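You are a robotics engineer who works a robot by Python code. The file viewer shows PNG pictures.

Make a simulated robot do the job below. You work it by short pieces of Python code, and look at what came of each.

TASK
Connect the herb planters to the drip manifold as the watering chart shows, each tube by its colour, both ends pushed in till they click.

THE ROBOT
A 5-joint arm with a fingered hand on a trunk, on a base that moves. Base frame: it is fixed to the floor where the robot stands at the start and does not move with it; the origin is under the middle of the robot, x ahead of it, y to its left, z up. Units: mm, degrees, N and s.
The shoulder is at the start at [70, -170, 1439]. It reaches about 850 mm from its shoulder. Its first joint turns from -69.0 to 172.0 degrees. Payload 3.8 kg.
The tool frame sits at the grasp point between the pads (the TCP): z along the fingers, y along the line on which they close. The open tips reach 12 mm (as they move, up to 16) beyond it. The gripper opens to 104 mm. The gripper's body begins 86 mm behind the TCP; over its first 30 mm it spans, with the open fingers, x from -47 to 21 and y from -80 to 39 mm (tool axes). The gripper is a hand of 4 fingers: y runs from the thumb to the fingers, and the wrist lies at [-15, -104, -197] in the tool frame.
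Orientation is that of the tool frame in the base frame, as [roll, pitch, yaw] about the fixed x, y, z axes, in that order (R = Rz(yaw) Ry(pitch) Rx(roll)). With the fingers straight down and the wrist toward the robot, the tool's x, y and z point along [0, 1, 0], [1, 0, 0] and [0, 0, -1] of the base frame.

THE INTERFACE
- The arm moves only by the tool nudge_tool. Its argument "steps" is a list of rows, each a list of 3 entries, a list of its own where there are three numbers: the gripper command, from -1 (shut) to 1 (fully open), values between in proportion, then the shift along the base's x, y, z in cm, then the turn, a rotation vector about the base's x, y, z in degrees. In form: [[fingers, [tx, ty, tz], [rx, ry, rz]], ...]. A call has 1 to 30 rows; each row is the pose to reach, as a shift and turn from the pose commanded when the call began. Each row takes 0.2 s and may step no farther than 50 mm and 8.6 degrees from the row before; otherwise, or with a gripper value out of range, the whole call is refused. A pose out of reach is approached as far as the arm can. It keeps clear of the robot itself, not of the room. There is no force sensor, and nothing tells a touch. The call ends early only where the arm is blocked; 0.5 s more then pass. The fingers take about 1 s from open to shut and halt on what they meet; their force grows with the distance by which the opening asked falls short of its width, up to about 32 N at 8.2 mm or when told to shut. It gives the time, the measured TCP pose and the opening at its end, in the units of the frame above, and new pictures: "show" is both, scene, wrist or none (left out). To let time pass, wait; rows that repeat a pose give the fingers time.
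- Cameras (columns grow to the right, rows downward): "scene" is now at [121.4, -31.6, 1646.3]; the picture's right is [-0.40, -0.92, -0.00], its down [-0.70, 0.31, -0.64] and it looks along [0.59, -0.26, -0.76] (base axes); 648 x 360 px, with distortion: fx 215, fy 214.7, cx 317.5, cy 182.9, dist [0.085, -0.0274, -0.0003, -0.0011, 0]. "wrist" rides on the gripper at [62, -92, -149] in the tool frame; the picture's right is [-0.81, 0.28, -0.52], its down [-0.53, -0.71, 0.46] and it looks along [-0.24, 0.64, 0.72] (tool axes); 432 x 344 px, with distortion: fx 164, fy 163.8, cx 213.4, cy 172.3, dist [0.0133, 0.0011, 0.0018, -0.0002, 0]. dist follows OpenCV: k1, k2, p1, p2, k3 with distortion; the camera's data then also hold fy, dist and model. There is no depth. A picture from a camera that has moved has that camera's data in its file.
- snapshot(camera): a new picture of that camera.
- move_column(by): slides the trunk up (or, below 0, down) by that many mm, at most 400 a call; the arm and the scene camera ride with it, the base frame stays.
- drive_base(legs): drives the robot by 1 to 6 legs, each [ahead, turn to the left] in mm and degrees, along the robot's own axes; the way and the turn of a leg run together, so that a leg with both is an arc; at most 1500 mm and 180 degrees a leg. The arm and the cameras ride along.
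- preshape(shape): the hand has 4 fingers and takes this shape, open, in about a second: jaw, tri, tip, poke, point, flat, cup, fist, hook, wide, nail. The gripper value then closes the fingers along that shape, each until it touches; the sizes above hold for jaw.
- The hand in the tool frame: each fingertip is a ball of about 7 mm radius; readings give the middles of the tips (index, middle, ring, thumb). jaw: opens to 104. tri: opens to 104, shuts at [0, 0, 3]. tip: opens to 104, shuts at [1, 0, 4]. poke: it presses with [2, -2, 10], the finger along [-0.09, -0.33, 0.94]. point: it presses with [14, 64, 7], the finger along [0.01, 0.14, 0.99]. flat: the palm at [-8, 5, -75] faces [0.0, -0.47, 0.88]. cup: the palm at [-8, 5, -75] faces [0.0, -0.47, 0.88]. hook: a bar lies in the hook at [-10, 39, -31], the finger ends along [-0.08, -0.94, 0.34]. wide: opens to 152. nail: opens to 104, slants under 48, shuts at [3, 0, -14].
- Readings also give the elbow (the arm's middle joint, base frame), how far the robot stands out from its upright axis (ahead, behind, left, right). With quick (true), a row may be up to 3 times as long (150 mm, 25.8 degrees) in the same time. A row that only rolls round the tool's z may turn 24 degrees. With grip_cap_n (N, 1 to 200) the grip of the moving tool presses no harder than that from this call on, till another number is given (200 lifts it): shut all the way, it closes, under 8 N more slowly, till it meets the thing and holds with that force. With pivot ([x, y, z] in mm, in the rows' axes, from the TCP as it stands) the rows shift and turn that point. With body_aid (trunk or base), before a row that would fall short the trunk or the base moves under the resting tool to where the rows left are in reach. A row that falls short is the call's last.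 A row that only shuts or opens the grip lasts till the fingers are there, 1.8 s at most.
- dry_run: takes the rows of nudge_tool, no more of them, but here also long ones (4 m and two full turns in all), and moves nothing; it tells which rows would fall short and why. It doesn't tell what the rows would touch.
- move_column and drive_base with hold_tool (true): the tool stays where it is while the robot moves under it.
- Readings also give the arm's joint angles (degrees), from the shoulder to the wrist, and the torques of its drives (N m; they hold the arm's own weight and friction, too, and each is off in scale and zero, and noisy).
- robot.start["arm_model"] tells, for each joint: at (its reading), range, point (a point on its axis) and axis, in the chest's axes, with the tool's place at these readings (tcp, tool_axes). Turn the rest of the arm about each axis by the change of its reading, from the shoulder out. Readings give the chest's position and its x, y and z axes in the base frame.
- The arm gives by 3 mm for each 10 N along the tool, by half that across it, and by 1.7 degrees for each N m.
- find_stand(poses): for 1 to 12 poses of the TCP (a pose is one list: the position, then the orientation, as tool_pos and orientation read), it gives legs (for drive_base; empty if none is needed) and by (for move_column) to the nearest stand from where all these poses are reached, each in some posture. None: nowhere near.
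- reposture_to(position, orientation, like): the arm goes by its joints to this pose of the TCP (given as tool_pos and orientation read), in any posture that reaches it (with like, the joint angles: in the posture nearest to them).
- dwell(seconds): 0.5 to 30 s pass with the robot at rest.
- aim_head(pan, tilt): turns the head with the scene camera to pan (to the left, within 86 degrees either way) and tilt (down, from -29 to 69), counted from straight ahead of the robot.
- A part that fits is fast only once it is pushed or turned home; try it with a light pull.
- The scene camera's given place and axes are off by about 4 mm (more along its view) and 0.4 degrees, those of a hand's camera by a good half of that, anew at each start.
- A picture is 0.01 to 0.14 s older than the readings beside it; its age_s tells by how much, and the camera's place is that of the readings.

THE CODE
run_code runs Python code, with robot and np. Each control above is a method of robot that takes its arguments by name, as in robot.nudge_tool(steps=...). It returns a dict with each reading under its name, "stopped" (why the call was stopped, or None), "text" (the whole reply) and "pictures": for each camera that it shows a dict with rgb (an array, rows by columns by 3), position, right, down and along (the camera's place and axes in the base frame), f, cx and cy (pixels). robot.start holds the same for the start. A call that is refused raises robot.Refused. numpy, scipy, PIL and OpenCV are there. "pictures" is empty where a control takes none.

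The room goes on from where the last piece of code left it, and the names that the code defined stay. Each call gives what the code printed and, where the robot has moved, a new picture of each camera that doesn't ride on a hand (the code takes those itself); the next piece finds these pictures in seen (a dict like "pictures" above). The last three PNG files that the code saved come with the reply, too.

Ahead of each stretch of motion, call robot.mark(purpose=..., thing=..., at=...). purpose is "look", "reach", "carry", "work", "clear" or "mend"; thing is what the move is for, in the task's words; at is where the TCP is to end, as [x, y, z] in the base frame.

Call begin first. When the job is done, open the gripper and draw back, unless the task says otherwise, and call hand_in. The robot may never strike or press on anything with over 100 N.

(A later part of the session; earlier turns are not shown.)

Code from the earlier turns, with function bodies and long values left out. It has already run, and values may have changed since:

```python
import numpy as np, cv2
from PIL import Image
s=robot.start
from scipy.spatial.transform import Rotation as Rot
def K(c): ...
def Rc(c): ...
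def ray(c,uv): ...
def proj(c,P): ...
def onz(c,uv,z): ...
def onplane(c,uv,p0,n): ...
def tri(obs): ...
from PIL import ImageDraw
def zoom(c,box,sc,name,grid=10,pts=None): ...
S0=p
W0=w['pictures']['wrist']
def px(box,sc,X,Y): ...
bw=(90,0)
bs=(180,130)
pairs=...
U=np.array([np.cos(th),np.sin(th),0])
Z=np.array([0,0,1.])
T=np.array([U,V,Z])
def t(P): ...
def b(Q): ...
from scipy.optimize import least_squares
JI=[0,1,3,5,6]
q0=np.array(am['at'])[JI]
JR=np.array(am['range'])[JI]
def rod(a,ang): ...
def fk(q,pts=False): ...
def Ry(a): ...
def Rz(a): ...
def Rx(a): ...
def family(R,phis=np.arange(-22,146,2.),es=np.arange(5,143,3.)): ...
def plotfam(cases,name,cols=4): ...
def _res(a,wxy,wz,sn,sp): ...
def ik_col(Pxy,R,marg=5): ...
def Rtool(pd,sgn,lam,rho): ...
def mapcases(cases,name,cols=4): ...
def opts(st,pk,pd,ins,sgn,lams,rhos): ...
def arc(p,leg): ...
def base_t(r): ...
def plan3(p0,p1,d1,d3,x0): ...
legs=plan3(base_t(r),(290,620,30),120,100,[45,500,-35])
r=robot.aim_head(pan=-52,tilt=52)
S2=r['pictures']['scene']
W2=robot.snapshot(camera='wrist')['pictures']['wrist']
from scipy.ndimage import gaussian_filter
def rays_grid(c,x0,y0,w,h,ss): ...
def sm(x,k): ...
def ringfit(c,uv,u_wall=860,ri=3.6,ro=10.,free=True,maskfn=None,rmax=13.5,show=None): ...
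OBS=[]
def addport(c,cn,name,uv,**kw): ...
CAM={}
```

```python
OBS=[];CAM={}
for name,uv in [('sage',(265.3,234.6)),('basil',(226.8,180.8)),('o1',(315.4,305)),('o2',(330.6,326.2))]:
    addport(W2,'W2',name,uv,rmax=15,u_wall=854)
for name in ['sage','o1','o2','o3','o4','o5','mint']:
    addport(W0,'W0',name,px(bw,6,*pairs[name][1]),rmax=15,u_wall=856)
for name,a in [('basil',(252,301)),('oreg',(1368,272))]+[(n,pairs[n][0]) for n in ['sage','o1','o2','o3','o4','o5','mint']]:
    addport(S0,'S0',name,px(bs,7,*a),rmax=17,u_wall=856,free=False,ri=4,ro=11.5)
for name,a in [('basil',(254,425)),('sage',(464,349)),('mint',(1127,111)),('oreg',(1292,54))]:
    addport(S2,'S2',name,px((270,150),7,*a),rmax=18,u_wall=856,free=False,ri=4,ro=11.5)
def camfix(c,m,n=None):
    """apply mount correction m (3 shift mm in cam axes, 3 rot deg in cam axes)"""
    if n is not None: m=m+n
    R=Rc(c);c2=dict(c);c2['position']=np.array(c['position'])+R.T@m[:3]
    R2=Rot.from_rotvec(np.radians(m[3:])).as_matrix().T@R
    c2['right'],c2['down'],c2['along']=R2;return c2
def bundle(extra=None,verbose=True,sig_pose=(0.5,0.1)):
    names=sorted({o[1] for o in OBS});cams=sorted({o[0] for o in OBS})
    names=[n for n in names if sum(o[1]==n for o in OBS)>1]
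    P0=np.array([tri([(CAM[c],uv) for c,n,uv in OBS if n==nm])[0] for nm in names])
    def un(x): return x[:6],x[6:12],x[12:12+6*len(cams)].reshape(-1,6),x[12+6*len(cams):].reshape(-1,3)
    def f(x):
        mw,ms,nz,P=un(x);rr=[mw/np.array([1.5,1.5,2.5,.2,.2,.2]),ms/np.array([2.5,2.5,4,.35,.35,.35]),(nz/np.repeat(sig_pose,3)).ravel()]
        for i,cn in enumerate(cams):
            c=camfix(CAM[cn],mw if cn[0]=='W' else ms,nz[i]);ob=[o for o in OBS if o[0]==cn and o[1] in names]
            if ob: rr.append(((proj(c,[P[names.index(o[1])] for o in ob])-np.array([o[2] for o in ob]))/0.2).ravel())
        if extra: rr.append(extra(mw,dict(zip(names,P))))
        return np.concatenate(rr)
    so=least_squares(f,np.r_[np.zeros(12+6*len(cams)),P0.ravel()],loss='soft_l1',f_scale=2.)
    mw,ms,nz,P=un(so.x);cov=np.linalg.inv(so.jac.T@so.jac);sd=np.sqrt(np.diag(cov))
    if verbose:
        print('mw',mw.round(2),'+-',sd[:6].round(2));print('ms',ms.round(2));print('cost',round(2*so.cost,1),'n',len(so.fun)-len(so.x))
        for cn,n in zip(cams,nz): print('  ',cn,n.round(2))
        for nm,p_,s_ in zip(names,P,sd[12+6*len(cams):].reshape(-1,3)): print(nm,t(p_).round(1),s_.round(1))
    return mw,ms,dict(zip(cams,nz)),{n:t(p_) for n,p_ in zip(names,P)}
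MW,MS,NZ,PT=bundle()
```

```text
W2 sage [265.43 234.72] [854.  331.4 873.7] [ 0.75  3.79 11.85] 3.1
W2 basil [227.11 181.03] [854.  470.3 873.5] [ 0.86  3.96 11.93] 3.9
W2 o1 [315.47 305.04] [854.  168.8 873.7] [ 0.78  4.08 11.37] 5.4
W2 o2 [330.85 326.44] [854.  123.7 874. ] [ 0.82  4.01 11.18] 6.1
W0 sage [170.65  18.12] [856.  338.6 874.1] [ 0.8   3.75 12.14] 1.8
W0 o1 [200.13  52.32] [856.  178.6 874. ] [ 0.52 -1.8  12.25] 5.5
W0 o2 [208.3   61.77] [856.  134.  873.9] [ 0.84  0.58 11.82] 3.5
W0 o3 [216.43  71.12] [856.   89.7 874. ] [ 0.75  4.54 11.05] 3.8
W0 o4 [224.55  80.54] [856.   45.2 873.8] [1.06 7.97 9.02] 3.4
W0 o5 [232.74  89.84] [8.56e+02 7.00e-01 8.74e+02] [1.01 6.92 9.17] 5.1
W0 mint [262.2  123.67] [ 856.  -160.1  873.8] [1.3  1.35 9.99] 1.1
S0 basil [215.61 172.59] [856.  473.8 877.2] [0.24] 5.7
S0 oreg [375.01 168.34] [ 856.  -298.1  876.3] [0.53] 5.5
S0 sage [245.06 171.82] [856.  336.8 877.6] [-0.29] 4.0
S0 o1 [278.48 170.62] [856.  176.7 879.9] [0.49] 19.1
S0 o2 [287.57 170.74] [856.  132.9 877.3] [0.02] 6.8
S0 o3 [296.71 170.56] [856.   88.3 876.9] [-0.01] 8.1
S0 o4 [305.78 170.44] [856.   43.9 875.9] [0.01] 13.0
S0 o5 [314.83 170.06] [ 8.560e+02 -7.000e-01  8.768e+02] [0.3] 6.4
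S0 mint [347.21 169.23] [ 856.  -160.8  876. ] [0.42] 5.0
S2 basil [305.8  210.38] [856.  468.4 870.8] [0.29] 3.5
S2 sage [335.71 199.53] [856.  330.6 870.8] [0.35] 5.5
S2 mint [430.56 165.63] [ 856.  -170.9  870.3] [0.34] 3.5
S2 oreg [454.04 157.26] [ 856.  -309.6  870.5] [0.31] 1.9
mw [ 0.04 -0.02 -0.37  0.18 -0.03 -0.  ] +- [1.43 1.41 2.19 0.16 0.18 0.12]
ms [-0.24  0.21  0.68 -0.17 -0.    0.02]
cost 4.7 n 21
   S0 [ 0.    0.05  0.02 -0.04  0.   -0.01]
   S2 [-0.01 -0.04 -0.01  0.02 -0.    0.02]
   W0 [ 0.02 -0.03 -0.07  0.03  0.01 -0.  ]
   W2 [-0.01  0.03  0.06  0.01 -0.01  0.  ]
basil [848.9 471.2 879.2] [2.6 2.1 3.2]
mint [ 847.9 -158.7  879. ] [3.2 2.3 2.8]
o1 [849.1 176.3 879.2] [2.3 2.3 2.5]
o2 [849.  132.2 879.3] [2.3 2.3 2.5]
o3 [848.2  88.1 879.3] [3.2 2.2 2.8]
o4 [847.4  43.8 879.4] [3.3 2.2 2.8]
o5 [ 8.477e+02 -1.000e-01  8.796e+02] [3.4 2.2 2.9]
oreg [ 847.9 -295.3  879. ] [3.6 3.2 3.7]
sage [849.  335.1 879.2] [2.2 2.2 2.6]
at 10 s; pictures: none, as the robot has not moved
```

```python
from scipy.spatial import ConvexHull
def CF(cn): return camfix(CAM[cn],MW if cn[0]=='W' else MS,NZ.get(cn))
def cyl_sd(c,A,B,r_,gx,gy,r2=None):
    d=B-A;d=d/np.linalg.norm(d);e1=np.cross(d,(A+B)/2-np.array(c['position']));e1/=np.linalg.norm(e1);e2=np.cross(d,e1)
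    an=np.linspace(0,2*np.pi,24,endpoint=False);ring=np.outer(np.cos(an),e1)+np.outer(np.sin(an),e2)
    pp=proj(c,np.vstack([A+r_*ring,B+(r2 or r_)*ring]));eq=ConvexHull(pp).equations
    sd=(gx[...,None]*eq[:,0]+gy[...,None]*eq[:,1]+eq[:,2]).max(-1)
    a2,b2,s2=proj(c,[A,B,(A+B)/2+r_*e1]);n=np.array([-(b2-a2)[1],(b2-a2)[0]]);n/=np.linalg.norm(n)
    s_=((gx-a2[0])*n[0]+(gy-a2[1])*n[1])/abs((s2-a2)@n)
    return sd,np.clip(s_,-1,1)
DIM=dict(rb=6.5,Lb=32.,rt=3.2,Lt=15.,rc=2.8)
def plug_res(c,F,d,dim,win,mask,sig=0.8,ret=False,ss=2):
    """F: centre of the body's front face, d: unit direction to the tip (base frame)"""
    x0,y0,x1,y1=win;w,h=x1-x0,y1-y0
    gx,gy=np.meshgrid(x0+(np.arange(w*ss)+.5)/ss-.5,y0+(np.arange(h*ss)+.5)/ss-.5)
    parts=[(F+d*dim['Lt'],F,dim['rt']),(F,F-d*dim['Lb'],dim['rb']),(F-d*dim['Lb'],F-d*(dim['Lb']+12),dim['rc'])]
    if (F-np.array(c['position']))@d>0: parts=parts[::-1]
    dn=lambda a:gaussian_filter(a,sig*ss).reshape(h,ss,w,ss).mean((1,3))
    free=np.ones_like(gx);B=[];sdm=np.full_like(gx,1e3)
    for A_,B_,r_ in parts:
        sd,s_=cyl_sd(c,A_,B_,r_,gx,gy);m=sm(-sd,1.0/ss*1.5)*free;free=free-m;sdm=np.minimum(sdm,sd)
        for k in range(5 if r_>5 else 3): B.append(dn(m*s_**k))
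    B+=[dn(free),dn(free*(gx-x0)/w),dn(free*(gy-y0)/h)]
    sh=gaussian_filter(1-free,3*ss);gyy,gxx=np.gradient(sh);B+=[dn(free*sh),dn(free*gxx*10),dn(free*gyy*10)]
    M=np.stack(B,-1);img=c['rgb'][y0:y1,x0:x1].astype(float)
    Mm=M[mask];co=np.linalg.solve(Mm.T@Mm+1e-3*np.eye(M.shape[-1]),Mm.T@img[mask]);mod=M@co
    if ret: return img,mod
    return (mod-img)[mask].ravel()
def plug_win(c,F,d,dim,pad=4,maskfn=None):
    pp=proj(c,[F+d*(dim['Lt']+3),F-d*(dim['Lb']+5)]);sc=c['f']/np.linalg.norm(F-np.array(c['position']))
    H,Wd=c['rgb'].shape[:2];m=int(dim['rb']*sc*1.4+pad+2)
    x0,y0=np.maximum(np.floor(pp.min(0)).astype(int)-m,0);x1,y1=np.minimum(np.ceil(pp.max(0)).astype(int)+m,[Wd,H])
    gx,gy=np.meshgrid(np.arange(x0,x1).astype(float),np.arange(y0,y1).astype(float))
    sd=np.minimum(cyl_sd(c,F,F-d*dim['Lb'],dim['rb'],gx,gy)[0],cyl_sd(c,F+d*dim['Lt'],F,dim['rt'],gx,gy)[0])
    mask=sd<pad
    if maskfn is not None: mask&=maskfn(gx,gy)
    return (x0,y0,x1,y1),mask
def showfit(items,name,sc=10):
    ims=[np.hstack([a,m*k[...,None]]) for a,m,k in items];H=max(i.shape[0] for i in ims)
    im=np.hstack([np.pad(i,((0,H-i.shape[0]),(0,2),(0,0))) for i in ims]);im=Image.fromarray(np.clip(im,0,255).astype('uint8'))
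    sc=min(sc,1600/im.width);im.resize((int(im.width*sc),int(im.height*sc)),Image.BICUBIC).save(name)
def fit_lying(cams,Ft,yaw,dim=None,fit_dim=False,fit_z=True,name='fit.png',maskfns=None):
    dim=dict(dim or DIM);x=np.array([*Ft,yaw]+([dim[k] for k in('rb','Lb','rt','Lt')] if fit_dim else []),float);z0=Ft[2]
    def un(x):
        dm=dict(dim)
        if fit_dim: dm.update(zip(('rb','Lb','rt','Lt'),x[4:]))
        return b([x[0],x[1],x[2] if fit_z else z0]),b([np.cos(np.radians(x[3])),np.sin(np.radians(x[3])),0]),dm
    for it in range(2):
        wm=[plug_win(c,*un(x),maskfn=(maskfns[i] if maskfns else None)) for i,c in enumerate(cams)]
        def f(dx): return np.concatenate([plug_res(c,*un(x+dx-100),*w_,sig=0.75 if c['f']<200 else .4) for c,w_ in zip(cams,wm)])
        so=least_squares(f,np.full(len(x),100.),diff_step=5e-4,loss='soft_l1',f_scale=5,max_nfev=25);x=x+so.x-100
    if not fit_z: x[2]=z0
    showfit([(*plug_res(c,*un(x),*w_,ret=True),w_[1]) for c,w_ in zip(cams,wm)],name)
    print(x.round(2),'rms',np.sqrt(np.mean(so.fun**2)).round(2));return x
c=CF('W2')
for nm,a,bb in [('or',(245.7,255.7),(254.5,269)),('bl',(179.5,209),(187.5,223))]:
    print(nm,t(onz(c,a,851)).round(1),t(onz(c,bb,851)).round(1))
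x=fit_lying([CF('W2'),CF('S0'),CF('W0')],t(onz(c,(245.7,255.7),851)),90,fit_dim=True,name='f1.png')
x=fit_lying([CF('W2'),CF('S0'),CF('S2')],t(onz(c,(179.5,209),851)),87,fit_dim=True,name='f2.png')
```

```text
or [798.  329.8 851. ] [797.4 300.5 851. ]
bl [735. 479. 851.] [733.  450.2 851. ]
[800.26 326.56 847.59  90.97   5.44  26.22   2.22  14.45] rms 6.64
[737.11 478.47 845.49  86.89   6.54  26.88   3.72  14.28] rms 7.0
at 10 s; pictures: f1.png, f2.png
```

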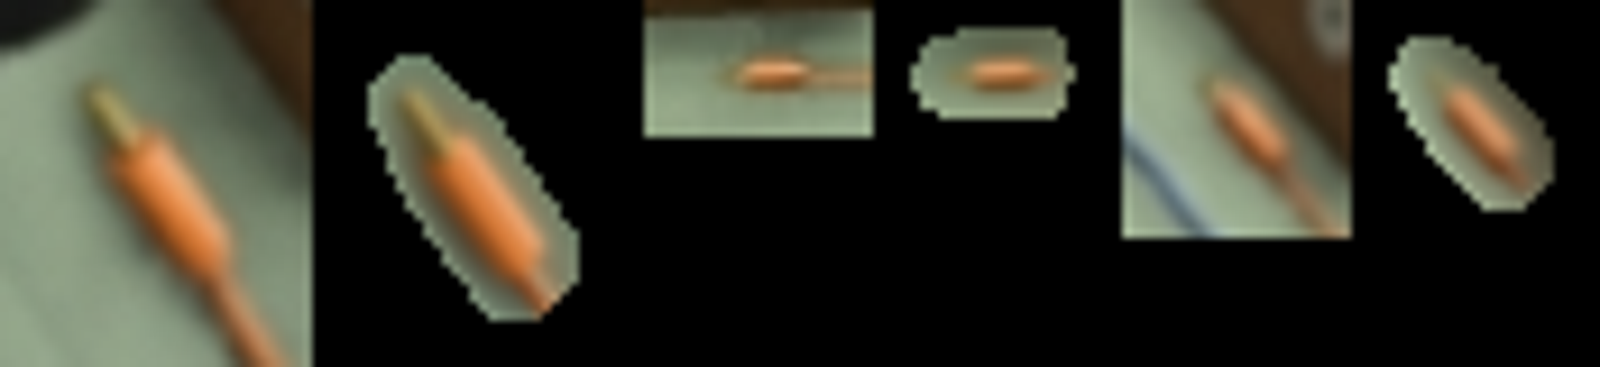

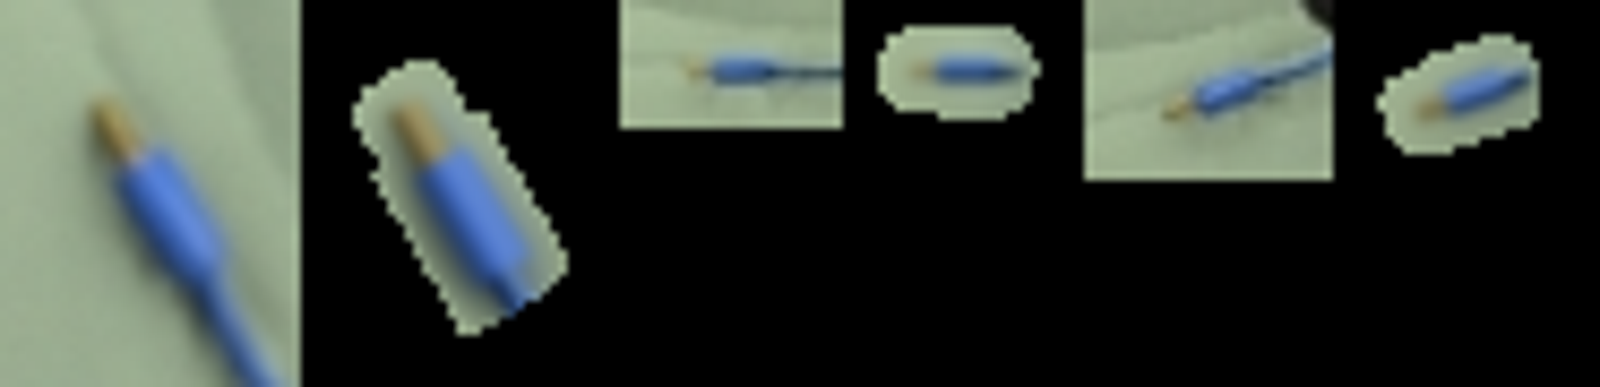

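```python
for dz in (0.2,0.4,0.6,0.8,1.2,-0.4,-0.8,-1.2):
    print(dz,robot.dry_run(steps=[[1,[0,0,dz],[0,0,0]]])['text'].split('\n')[0][:150])
def Rof(r): return Rot.from_euler('xyz',r['orientation'],degrees=True).as_matrix()
def qof(r): return np.array(r['joint angles'])[JI]
class ST: pass
def set_chest(r,keep=False):
    ax=np.array(r['chest axes']);h=np.degrees(np.arctan2(ax[0,1]-ax[1,0],ax[0,0]+ax[1,1]))
    ST.C=np.array(r['chest position']);ST.h=h;ST.RC=Rz(h)
def FK(q):
    P,R=fk(q);return ST.C+ST.RC@P,ST.RC@R
def FKt(q):
    P,R=FK(q);return T@P,T@R
set_chest(r);ST.q=q0.copy();print(FK(ST.q)[0],r['tool_pos'],ST.h)
PINCH=np.array([0.5,0,4.])
def ik(Pt,Rt,free,qi,pt=None):
    """table axes; point pt (tool) at Pt, orientation Rt up to a turn about 'free' (table axes)"""
    pt=PINCH if pt is None else pt;free=np.array(free,float)/np.linalg.norm(free);fl=Rt.T@free
    def f(q):
        P,R=FKt(q);return np.r_[P+R@pt-Pt,200*(R@fl-free)]
    so=least_squares(f,np.clip(qi,JR[:,0]+1.1,JR[:,1]-1.1),bounds=(JR[:,0]+1,JR[:,1]-1),xtol=1e-10);P,R=FKt(so.x)
    return so.x,np.linalg.norm(so.fun),np.degrees(Rot.from_matrix(R@Rt.T).as_rotvec()@free)
def cols(Pt,Rt,pt=None):
    pt=PINCH if pt is None else pt
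    P=b(np.array(Pt)-Rt@pt);R=T.T@Rt
    return [(round(P[2]-z,1),q.round(1)) for z,q in ik_col(ST.RC.T@(P-ST.C),ST.RC.T@R,3) if q[1]>5]
for lam in(15,20,25,30):
    print('lam',lam,cols([800,311,850],Rtool([0,1,0],1,lam,-3)))
    for rho in(-15,-10,-5,0,5): print('    ',rho,cols([825,176,879],Rtool([1,0,0],1,lam,rho)))
```

```text
0.2 every row is in reach
0.4 every row is in reach
0.6 would fall short: row 1 (row 1: the arm can't take that pose from this posture; short by 4.0 mm and 0.0 degrees; no clear posture reaches the last pos
0.8 would fall short: row 1 (row 1: the arm can't take that pose from this posture; short by 6.0 mm and 0.0 degrees; no clear posture reaches the last pos
1.2 would fall short: row 1 (row 1: the arm can't take that pose from this posture; short by 10.0 mm and 0.0 degrees; no clear posture reaches the last po
-0.4 every row is in reach
-0.8 would fall short: row 1 (row 1: the arm can't take that pose from this posture; short by 6.0 mm and 0.0 degrees; no clear posture reaches the last pos
-1.2 would fall short: row 1 (row 1: the arm can't take that pose from this posture; short by 9.0 mm and 0.0 degrees; no clear posture reaches the last pos
[822.0955327  169.43707764 980.6       ] [823.1, 169.6, 981.8] 7.729813071804178
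lam 15 [(np.float64(1387.6), array([-43.9,  60.4,  86.2,  -4.9,  91. ]))]
     -15 [(np.float64(1376.0), array([-22.9,  51.6,  87.2, -84.5, 134.6]))]
     -10 [(np.float64(1420.1), array([-19.7,  47.5,  78.6, -75.2, 133. ]))]
     -5 [(np.float64(1467.7), array([-15. ,  43.2,  67.2, -64.5, 130.5]))]
     0 [(np.float64(1518.8), array([ -7.5,  38.8,  50.4, -50.9, 126.5]))]
     5 [(np.float64(1564.0), array([  7.8,  35.2,  19.5, -30.3, 118.8]))]
lam 20 [(np.float64(1385.1), array([-43.7,  60.3,  82.7,   2.5,  93.9]))]
     -15 [(np.float64(1359.1), array([-28.3,  55.1,  92.1, -83.6, 142.3]))]
     -10 [(np.float64(1399.1), array([-25.5,  50.9,  84.9, -75. , 140.8]))]
     -5 [(np.float64(1443.0), array([-21.5,  46.5,  75.4, -65.3, 138.4]))]
     0 [(np.float64(1492.1), array([-15.4,  41.8,  61.9, -53.4, 134.8]))]
     5 [(np.float64(1546.3), array([ -4.4,  36.9,  39.2, -36.9, 128.8]))]
lam 25 [(np.float64(1380.4), array([-43.2,  60.1,  79.2,   9.8,  96.7]))]
     -15 [(np.float64(1339.3), array([-34.3,  59.5,  97. , -83. , 151.1]))]
     -10 [(np.float64(1374.4), array([-31.8,  55.4,  91.1, -75.2, 149.7]))]
     -5 [(np.float64(1413.1), array([-28.4,  51. ,  83.5, -66.4, 147.5]))]
     0 [(np.float64(1457.2), array([-23.4,  46.1,  73.1, -56.2, 144.2]))]
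     5 [(np.float64(1509.7), array([-15.5,  40.7,  56.9, -43. , 139.2]))]
lam 30 [(np.float64(1373.9), array([-42.6,  59.8,  75.7,  16.9,  99.4]))]
     -15 [(np.float64(1317.7), array([-41. ,  65. , 101.5, -82.8, 161.4]))]
     -10 [(np.float64(1347.3), array([-38.9,  61.3,  96.9, -75.6, 160.3]))]
     -5 [(np.float64(1379.6), array([-36. ,  57.1,  91.2, -67.7, 158.5]))]
     0 [(np.float64(1416.6), array([-32. ,  52.3,  83.5, -58.9, 155.5]))]
     5 [(np.float64(1461.6), array([-26.1,  46.7,  72.2, -48.3, 151.1]))]
at 10 s; pictures: scene
```

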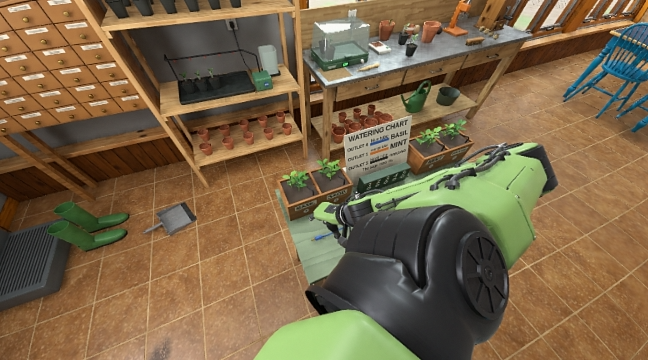

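```python
from scipy.interpolate import CubicSpline, PchipInterpolator
ST.g=1.0;LOG=[]
def gcmd(wmm): return float(np.clip(2*wmm/104.-1,-1,1))
def path_rows(qs,vmax=35.,wmax=7.,ease=True,nmin=2):
    qs=np.array([ST.q]+list(qs));dl=np.r_[0,np.cumsum(np.linalg.norm(np.diff(qs,axis=0),axis=1)+1e-6)]
    sp=PchipInterpolator(dl,qs) if len(qs)>2 else (lambda s_:qs[0]+np.outer(np.atleast_1d(s_),qs[1]-qs[0])/dl[-1])
    ss=np.linspace(0,dl[-1],200);Q=sp(ss);F=[FK(q) for q in Q]
    c=[0]+[max(np.linalg.norm(F[i+1][0]-F[i][0])/vmax,np.degrees(Rot.from_matrix(F[i+1][1]@F[i][1].T).magnitude())/wmax,np.abs(Q[i+1]-Q[i]).max()/12.,1e-9) for i in range(199)]
    c=np.cumsum(c);n=max(nmin,int(np.ceil(c[-1]+(2 if ease else 0))))
    wts=np.ones(n)
    if ease and n>=4: wts[0]=wts[-1]=.35;wts[1]=wts[-2]=.75
    tt=np.cumsum(wts)/wts.sum()*c[-1]
    return list(sp(np.interp(tt,c,ss)))
def mkrows(Q,g):
    P0,Rq=FK(ST.q);g=np.broadcast_to(g,len(Q));rows=[]
    for q,gi in zip(Q,g):
        P,R=FK(q);rows.append([float(gi),((P-P0)/10).round(4).tolist(),np.degrees(Rot.from_matrix(R@Rq.T).as_rotvec()).round(4).tolist()])
    return rows
def status(r):
    P=t(r['tool_pos']);R=T@Rof(r);Pc,Rq=FKt(ST.q)
    print('t',r['time_s'],'stop',r['stopped'],'| tcp',P.round(1),'err',(P-Pc).round(1),'rot err',np.degrees(Rot.from_matrix(R@Rq.T).as_rotvec()).round(2),'| w',r['width'],'tips',r['fingertips'][0],r['fingertips'][3])
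    print('   q',qof(r),'dq',(qof(r)-ST.q).round(2),'tau',np.array(r['joint torques'])[JI])
def run(Q,g=None,show='wrist',**kw):
    g=ST.g if g is None else g;rows=mkrows(Q,g)
    d=robot.dry_run(steps=rows)
    if 'every row' not in d['text']: print(d['text']);raise RuntimeError('dry run')
    r=robot.nudge_tool(steps=rows,show=show,**kw);ST.q=np.array(Q[-1]);ST.g=rows[-1][0];ST.r=r;LOG.append((ST.q.copy(),ST.C.copy(),ST.h,{k:v for k,v in r.items() if k!='pictures'}))
    status(r);return r
def pinfo(Q,pt=None):
    pt=PINCH if pt is None else pt
    for q in Q:
        P,R=FKt(q);print((P+R@pt).round(0),'x',R[:,0].round(2),'y',R[:,1].round(2),'q',np.round(q))
def wcam(name,r=None):
    c=(r if r and 'wrist' in r['pictures'] else robot.snapshot(camera='wrist'))['pictures']['wrist'];CAM[name]=c;return c
Rp=Rtool([0,1,0],1,25,-3)
qh,e,ro=ik([786,311,912],Rp,[0,1,0],[-43,60,79,10,97]);print(qh,e,ro)
Q=path_rows([qh]);pinfo(Q)
robot.mark(purpose='reach',thing='orange tube, left plug',at=b([800,311,853]).round().tolist())
r=run(Q,np.linspace(1,gcmd(30),len(Q)+1)[1:])
W3=wcam('W3');zoom(W3,(130,130,330,310),6,'w.png')
S3=robot.snapshot(camera='scene')['pictures']['scene'];zoom(S3,(290,160,400,250),10,'a.png')
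```

```text
[-47.13112018  63.22307184  82.10067618   8.36648045 101.01685528] 3.999999931281201e-06 3.6342256381963756
[711. 451. 970.] x [-0.46  0.89  0.02] y [0.89 0.46 0.01] q [-53.  67. 125. -35.  69.]
[725. 438. 957.] x [-0.4   0.91  0.07] y [0.91 0.4  0.02] q [-52.  67. 120. -30.  73.]
[742. 417. 942.] x [-0.33  0.94  0.14] y [0.95 0.33 0.02] q [-51.  66. 112. -22.  79.]
[757. 394. 930.] x [-0.25  0.95  0.21] y [0.97 0.25 0.02] q [-50.  65. 105. -15.  84.]
[769. 369. 921.] x [-0.16  0.95  0.28] y [0.99 0.17 0.02] q [-49.  65.  98.  -7.  90.]
[779. 342. 915.] x [-0.08  0.93  0.35] y [1.   0.09 0.01] q [-48.  64.  90.   0.  95.]
[784. 321. 913.] x [-0.02  0.92  0.4 ] y [ 1.    0.03 -0.  ] q [-47.  63.  85.   6.  99.]
[786. 311. 912.] x [0.   0.91 0.42] y [ 1.   -0.   -0.01] q [-47.  63.  82.   8. 101.]
t 11.7 stop None | tcp [787.5 309.6 914.8] err [ 1.5  0.8 -0.6] rot err [ 0.3  -0.09  0.15] | w 34.3 tips [1.0, 23.0, 4.3] [-0.4, -23.7, 2.6]
   q [-47.1  63.3  81.8   8.9 101.1] dq [ 0.03  0.08 -0.3   0.53  0.08] tau [ 0.1   9.89  1.41  0.2  -0.03]
at 12 s; pictures: scene, w.png, a.png
```

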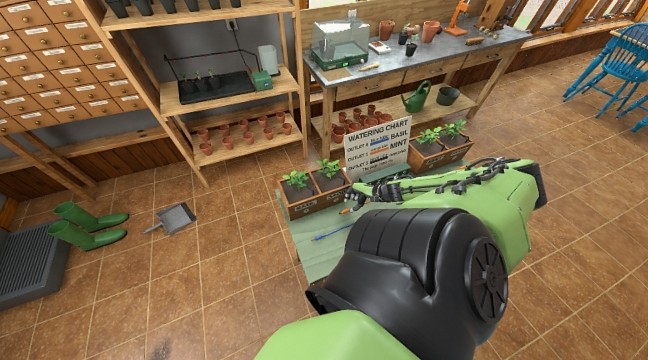

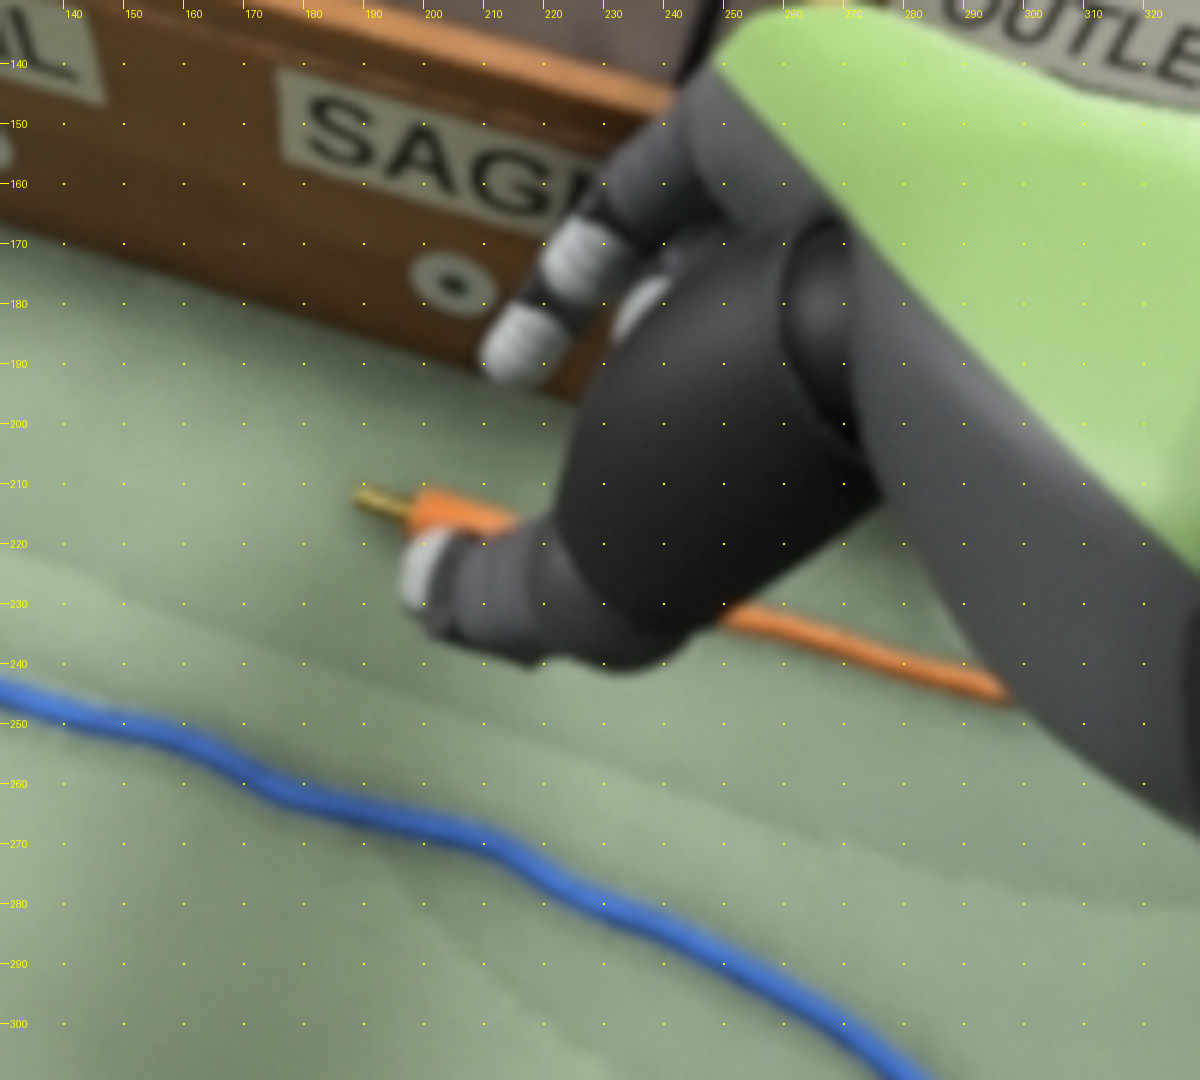

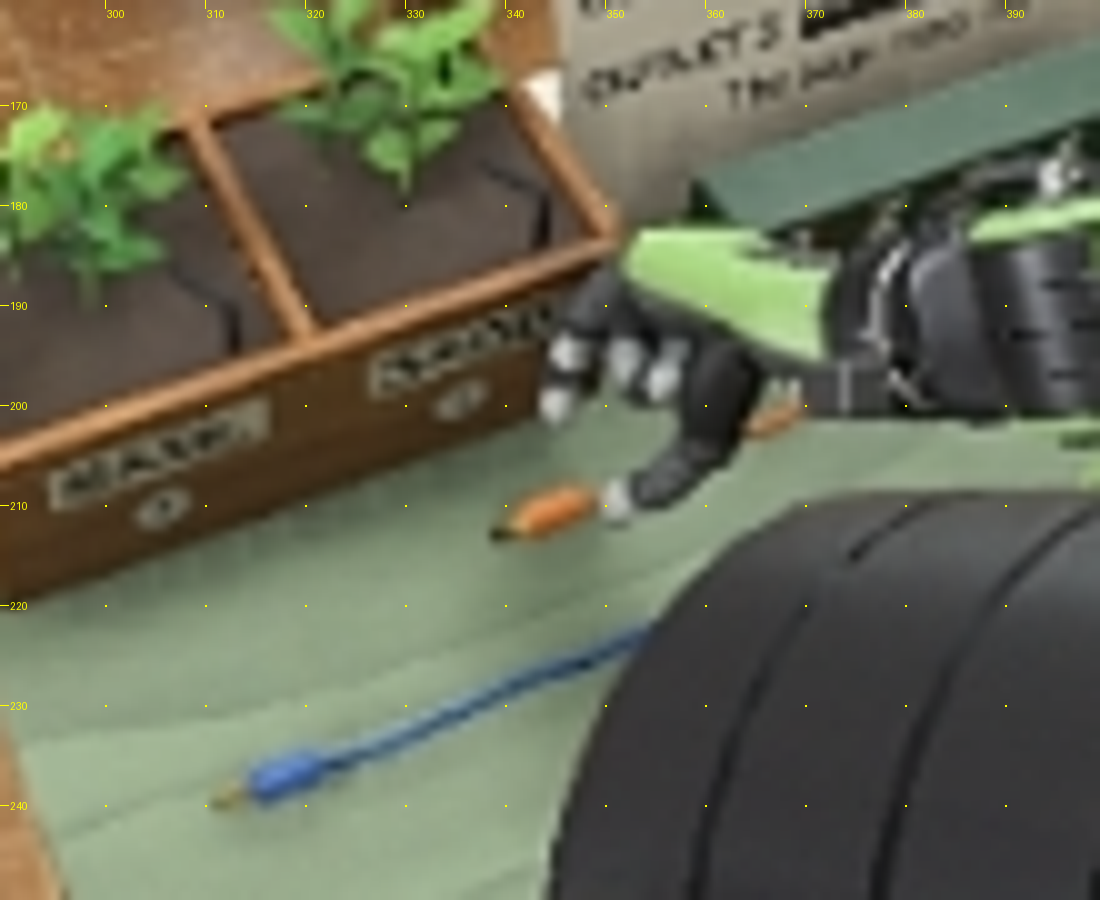

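```python
Image.fromarray(W3['rgb']).resize((1296,1032),Image.BICUBIC).save('w.png')
def seeport(cn,name,rmax=15,maskfn=None,show=None,uv=None):
    c=CAM[cn];cf=CF(cn)
    uv=proj(cf,b(PT[name]))[0] if uv is None else uv
    o=ringfit(cf,uv,u_wall=PT[name][0],rmax=rmax,maskfn=maskfn,show=show,free=False,ri=3.9,ro=11.8)
    print(cn,name,o[0].round(2),o[1].round(1),o[2].round(2),round(o[3],1))
    OBS[:]=[x for x in OBS if not(x[0]==cn and x[1]==name)];OBS.append((cn,name,o[0]));return o[1]
seeport('W3','sage',maskfn=lambda x,y:(x-212)+(y-180)*0.75<-1,show='r.png');seeport('W3','basil')
MW,MS,NZ,PT=bundle()
```

```text
W3 sage [205.08 176.94] [849.  334.9 880.2] [0.87] 2.6
W3 basil [124.71 152.33] [848.9 471.2 880.2] [0.83] 2.7
mw [ 0.18  0.19 -0.18  0.18  0.02 -0.01] +- [1.2  1.23 2.16 0.13 0.15 0.11]
ms [ 0.03  0.12  0.47 -0.15  0.    0.02]
cost 5.0 n 25
   S0 [ 0.02  0.05  0.01 -0.04  0.   -0.02]
   S2 [-0.02 -0.05 -0.    0.03 -0.    0.02]
   W0 [ 0.02 -0.05 -0.08  0.04  0.01 -0.  ]
   W2 [ 0.03  0.02  0.04  0.01 -0.    0.01]
   W3 [-0.04  0.05  0.03 -0.01 -0.   -0.01]
basil [848.9 470.8 879.8] [2.1 1.3 2. ]
mint [ 848.  -159.2  879.4] [2.8 1.7 2.6]
o1 [849.5 175.8 879.4] [1.9 1.5 2.2]
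o2 [849.4 131.7 879.5] [1.9 1.5 2.2]
o3 [848.6  87.6 879.5] [2.9 1.5 2.5]
o4 [847.7  43.3 879.7] [3.  1.5 2.6]
o5 [ 8.480e+02 -6.000e-01  8.799e+02] [3.1 1.5 2.6]
oreg [ 848.  -295.8  879.5] [3.2 2.8 3.4]
sage [849.4 334.7 879.4] [2.  1.3 2.1]
at 12 s; pictures: w.png, r.png
```

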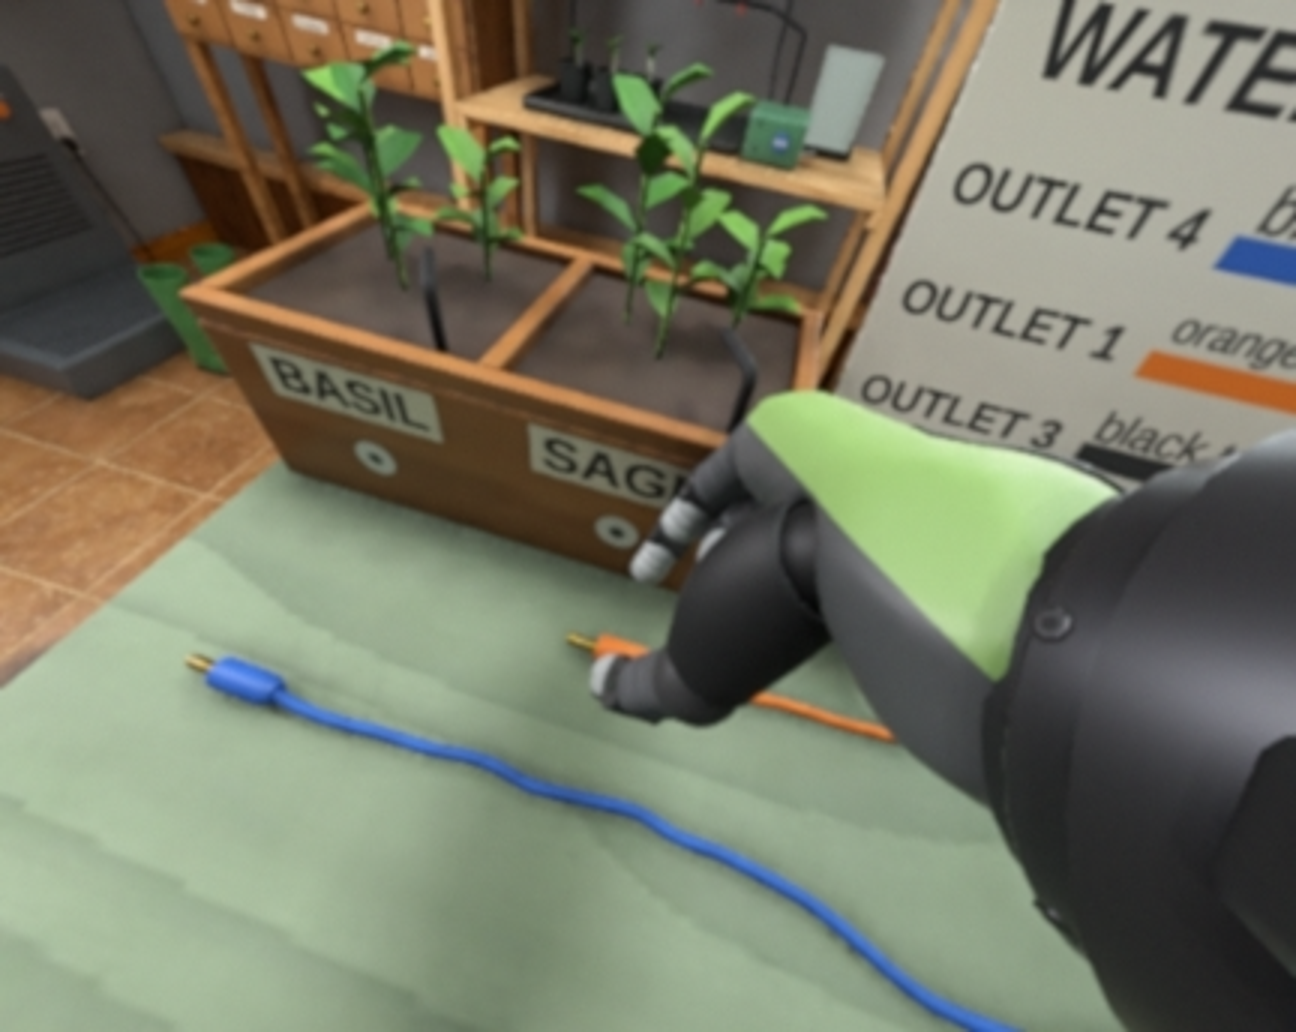

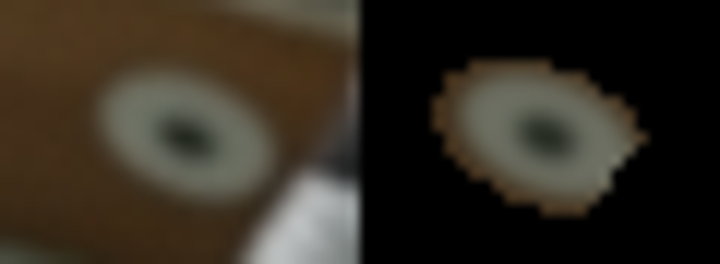

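```python
xb=fit_lying([CF('W2'),CF('W3')],[735,479,850],87,fit_dim=True,name='f1.png')
DIM.update(rb=6.,Lb=28,rt=3,Lt=14.5)
mf=lambda x,y:(x<221)&(y<216.5-0.0*(x-200))|((x<195)&(y<222))
xo=fit_lying([CF('W2'),CF('W3')],[799,328,850],90,name='f2.png',maskfns=[None,mf])
c=CF('W3');P=np.array(r['tool_pos']);R=Rof(r)
pts=[P+R@np.array(x) for x in r['fingertips']]
an=np.linspace(0,6.28,16);pp=[]
for x in (pts[0],pts[3]):
    pp+=list(proj(c,[x+7*(np.cos(a)*c['right']+np.sin(a)*c['down']) for a in an]))
pp+=list(proj(c,[b([849,v,844]) for v in np.arange(320,540,12)]))
zoom(W3,(140,150,260,250),11,'w.png',pts=pp,grid=10)
for nm in('W0','W2','W3'):
    rr={'W0':s,'W2':None,'W3':r}[nm]
    if rr: print(Rof(rr).T@(CAM[nm]['position']-np.array(rr['tool_pos'])),(Rc(CAM[nm])@Rof(rr)).round(4).tolist())
```

```text
[736.44 477.97 847.26  87.96   5.76  23.99   2.18  14.13] rms 6.82
[801.67 326.09 847.87  91.79] rms 6.88
[  61.45996071  -92.         -148.89295896] [[-0.8097, 0.2746, -0.5186], [-0.5331, -0.7135, 0.4546], [-0.2452, 0.6446, 0.7241]]
[  62.57824744  -92.5416208  -150.74734282] [[-0.8097, 0.2759, -0.5179], [-0.5337, -0.713, 0.4547], [-0.2439, 0.6446, 0.7246]]
at 12 s; pictures: f1.png, f2.png, w.png
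```

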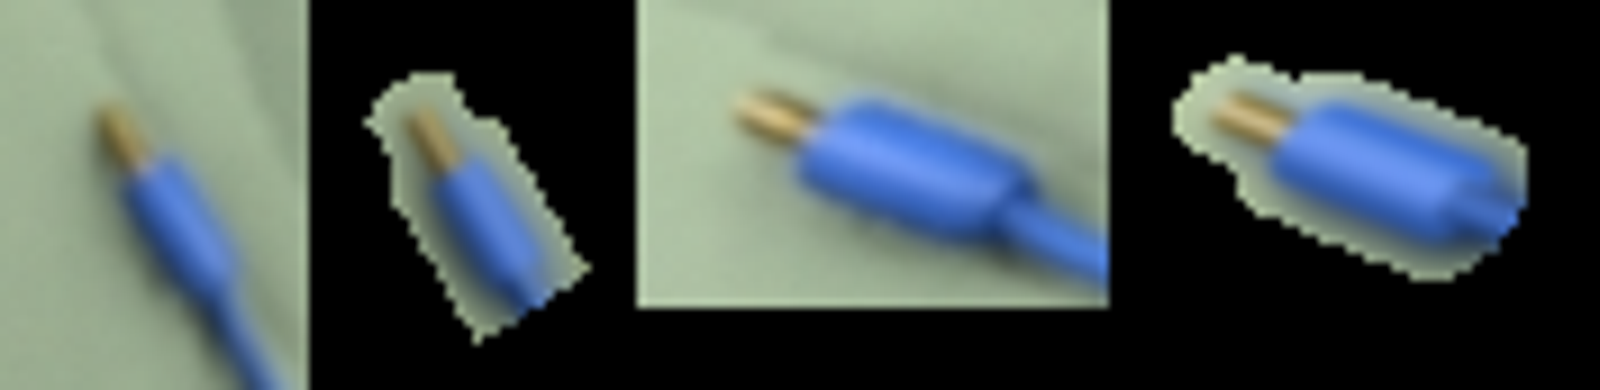

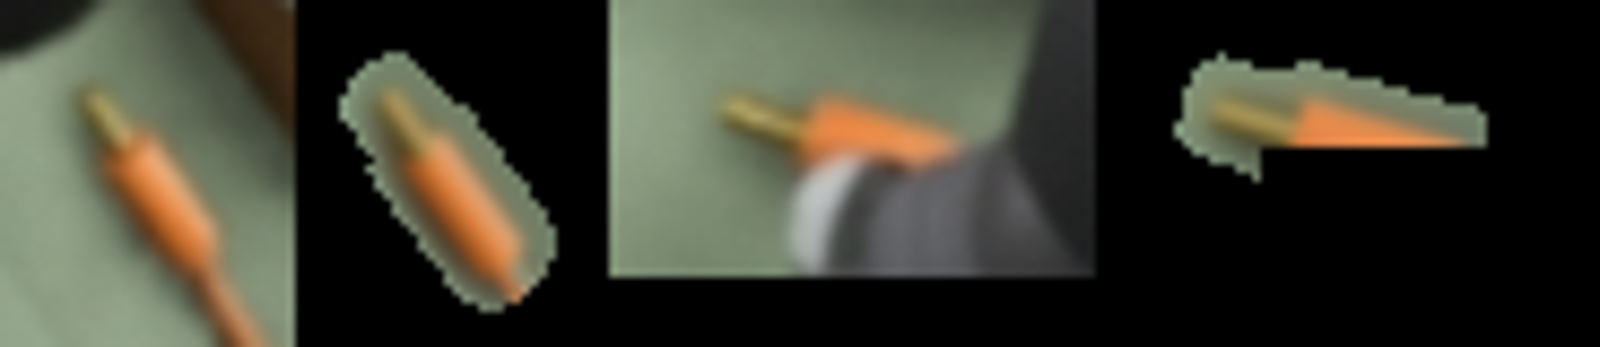

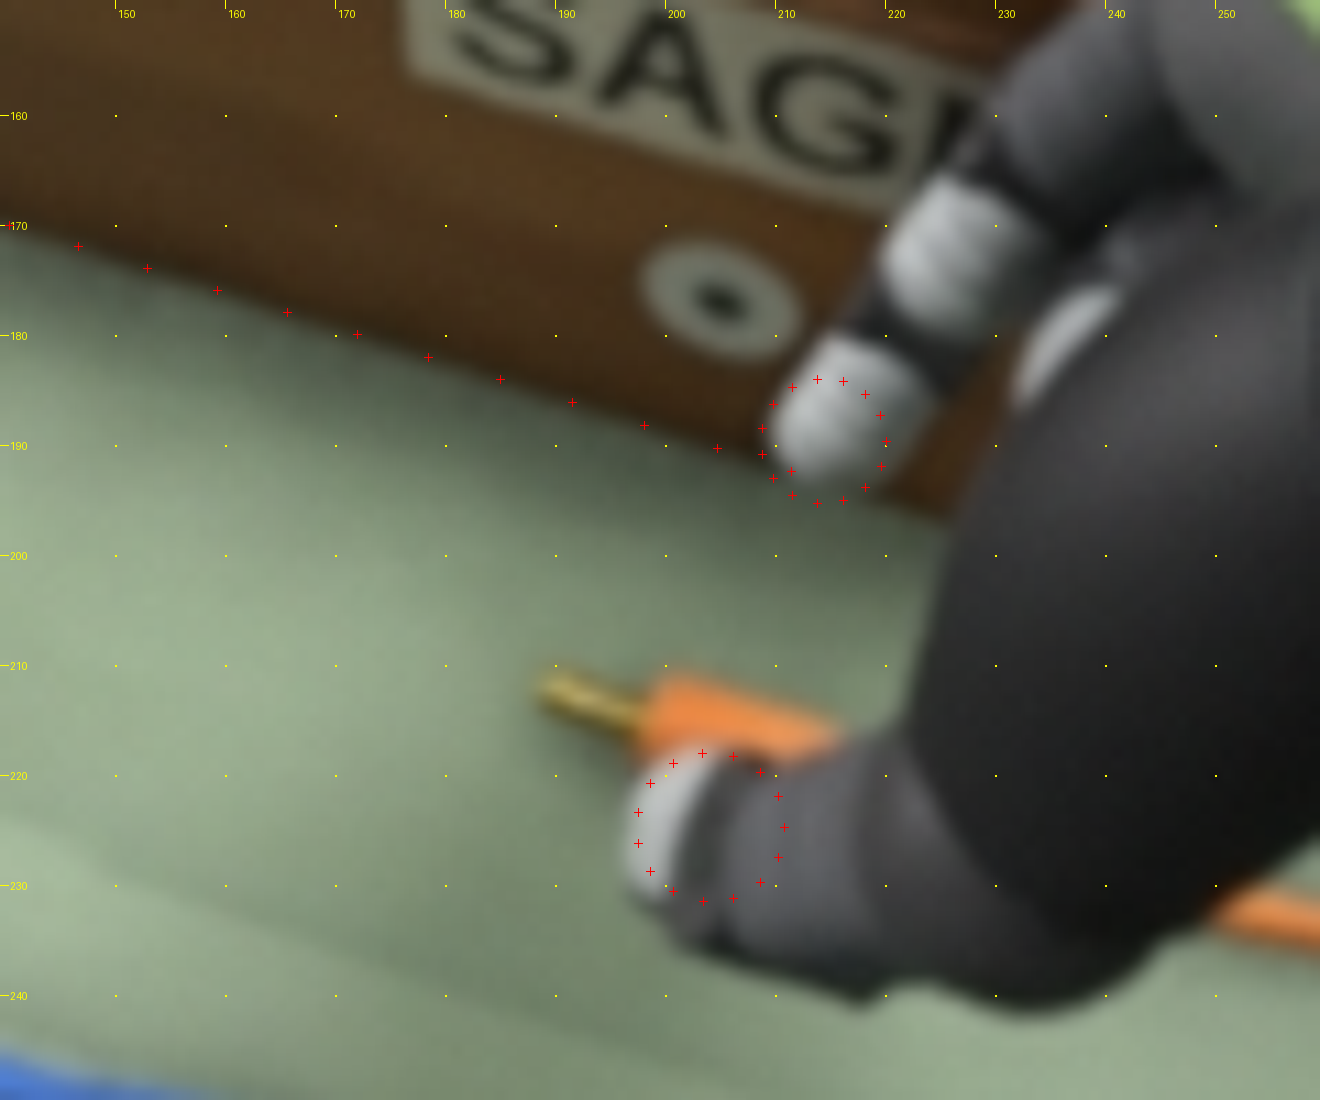

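```python
CAM['S3']=S3
P=np.array(r['tool_pos']);R=Rof(r)
for nm,a,bb in [('tip',(214.5,189),(345,200)),('mid pad',(226.5,173),(346.5,194.7)),('prox',(238,158),(348.5,190.5)),('green corner',(248,141),(351.8,187)),('green top',(256,131),(353.5,182.5)),('thumb tip',(202,225),(351,209.5)),('thumb joint',(228,230),(359,205))]:
    X,e=tri([(CF('W3'),a),(camfix(S3,MS),bb)]);print(nm,(R.T@(X-P)).round(0),t(X).round(0),e)
# plane sweep for the table height
def rect(c,z,us,vs):
    g=np.stack(np.meshgrid(us,vs,indexing='ij'),-1).reshape(-1,2);X=np.c_[g,np.full(len(g),z)]@T
    uv=proj(c,X).reshape(len(us),len(vs),2).astype('float32');return cv2.remap(c['rgb'],uv[...,0],uv[...,1],cv2.INTER_CUBIC).astype(float)
us=np.arange(690,830,.5);vs=np.arange(400,520,.5)
for z in np.arange(838,856,1.5):
    A=rect(CF('W2'),z,us,vs);B=rect(CF('W3'),z,us,vs)
    ch=lambda I:(I[...,2]-I[...,1])/I.sum(-1)
    a,bb=gaussian_filter(ch(A),2),gaussian_filter(ch(B),2.5)
    sl=(slice(60,130),slice(30,200))
    print(z,round(np.corrcoef(a[sl].ravel(),bb[sl].ravel())[0,1],4))
Image.fromarray(np.hstack([rect(CF('W2'),849,us,vs),rect(CF('W3'),849,us,vs)]).clip(0,255).astype('uint8')[::-1]).resize((1440,840)).save('a.png')
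```

```text
tip [ 1. 26.  5.] [813. 312. 910.] [array([ 0.37, -0.61]), array([0.02, 0.22])]
mid pad [  4.  34. -21.] [821. 304. 935.] [array([-0.23,  0.24]), array([ 0.01, -0.1 ])]
prox [  9.  34. -47.] [822. 298. 961.] [array([-1.13,  0.8 ]), array([ 0.13, -0.34])]
green corner [ 20.  22. -78.] [811. 294. 994.] [array([-0.48,  0.25]), array([ 0.06, -0.1 ])]
green top [ 18.  30. -90.] [ 818.  287. 1004.] [array([ 4.55, -2.04]), array([-0.62,  0.82])]
thumb tip [  2. -24.   3.] [763. 312. 913.] [array([ 0.1, -0.6]), array([0.08, 0.13])]
thumb joint [ -5. -35. -38.] [753. 289. 947.] [array([ 0.07, -0.7 ]), array([0.08, 0.12])]
838.0 0.6177
839.5 0.6965
841.0 0.7696
842.5 0.8346
844.0 0.8884
845.5 0.928
847.0 0.9515
848.5 0.9568
850.0 0.9427
851.5 0.9096
853.0 0.8594
854.5 0.794
at 12 s; pictures: a.png
```

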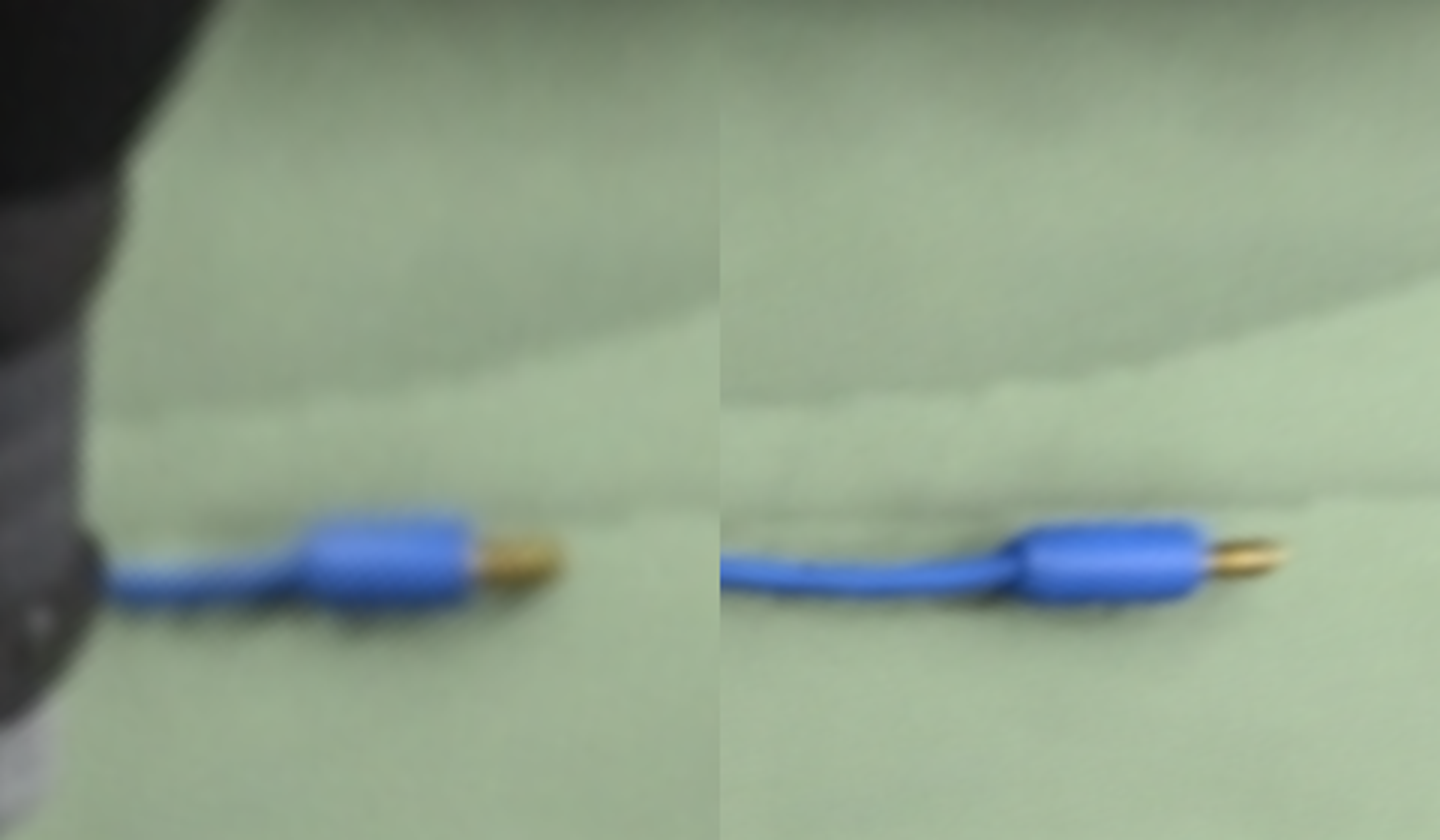

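```python
def topview(cams,z,uc,vc,name,hu=20,hv=35,sc=10,plug=None,step=10):
    """u up, v to the left"""
    us=uc+hu-(np.arange(2*hu*sc)+.5)/sc;vs=vc+hv-(np.arange(2*hv*sc)+.5)/sc;ims=[]
    for c in cams:
        im=Image.fromarray(rect(c,z,us,vs).clip(0,255).astype('uint8'));d=ImageDraw.Draw(im)
        f=lambda u,v:((vc+hv-v)*sc,(uc+hu-u)*sc)
        for u in range(int(np.ceil((uc-hu)/step))*step,int(uc+hu)+1,step):
            d.text((2,f(u,0)[1]-5),str(u),fill='yellow')
            for v in range(int(np.ceil((vc-hv)/step))*step,int(vc+hv)+1,step):
                X,Y=f(u,v);d.line([X-2,Y,X+2,Y],fill='yellow');d.line([X,Y-2,X,Y+2],fill='yellow');d.text((X-8,2),str(v),fill='yellow')
        if plug is not None:
            F=b([plug[0],plug[1],z]);dd=b([np.cos(np.radians(plug[2])),np.sin(np.radians(plug[2])),0])
            for A_,B_,r_ in[(F,F-dd*DIM['Lb'],DIM['rb']),(F+dd*DIM['Lt'],F,DIM['rt'])]:
                e1=np.cross(dd,Z);an=np.linspace(0,6.283,40);ring=r_*(np.outer(np.cos(an),e1)+np.outer(np.sin(an),Z))
                X=np.vstack([A_+ring,B_+ring]);o=np.array(c['position']);X=o+(X-o)*((z-o[2])/(X[:,2]-o[2]))[:,None];X=X@T.T
                h=ConvexHull(X[:,:2]).vertices;d.line([f(*X[i,:2]) for i in list(h)+[h[0]]],fill=(255,0,255))
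        ims.append(np.array(im))
    Image.fromarray(np.hstack(ims) if ims[0].shape[1]*len(ims)<=1700 else np.vstack(ims)).save(name)
topview([CF('W2'),CF('W3')],848.2,801,315,'a.png',plug=(801.4,326.5,91))
topview([CF('W2'),CF('W3')],848.2,735,468,'a2.png',plug=(736,478.3,87.5))
```

```text
at 12 s; pictures: a.png, a2.png
```

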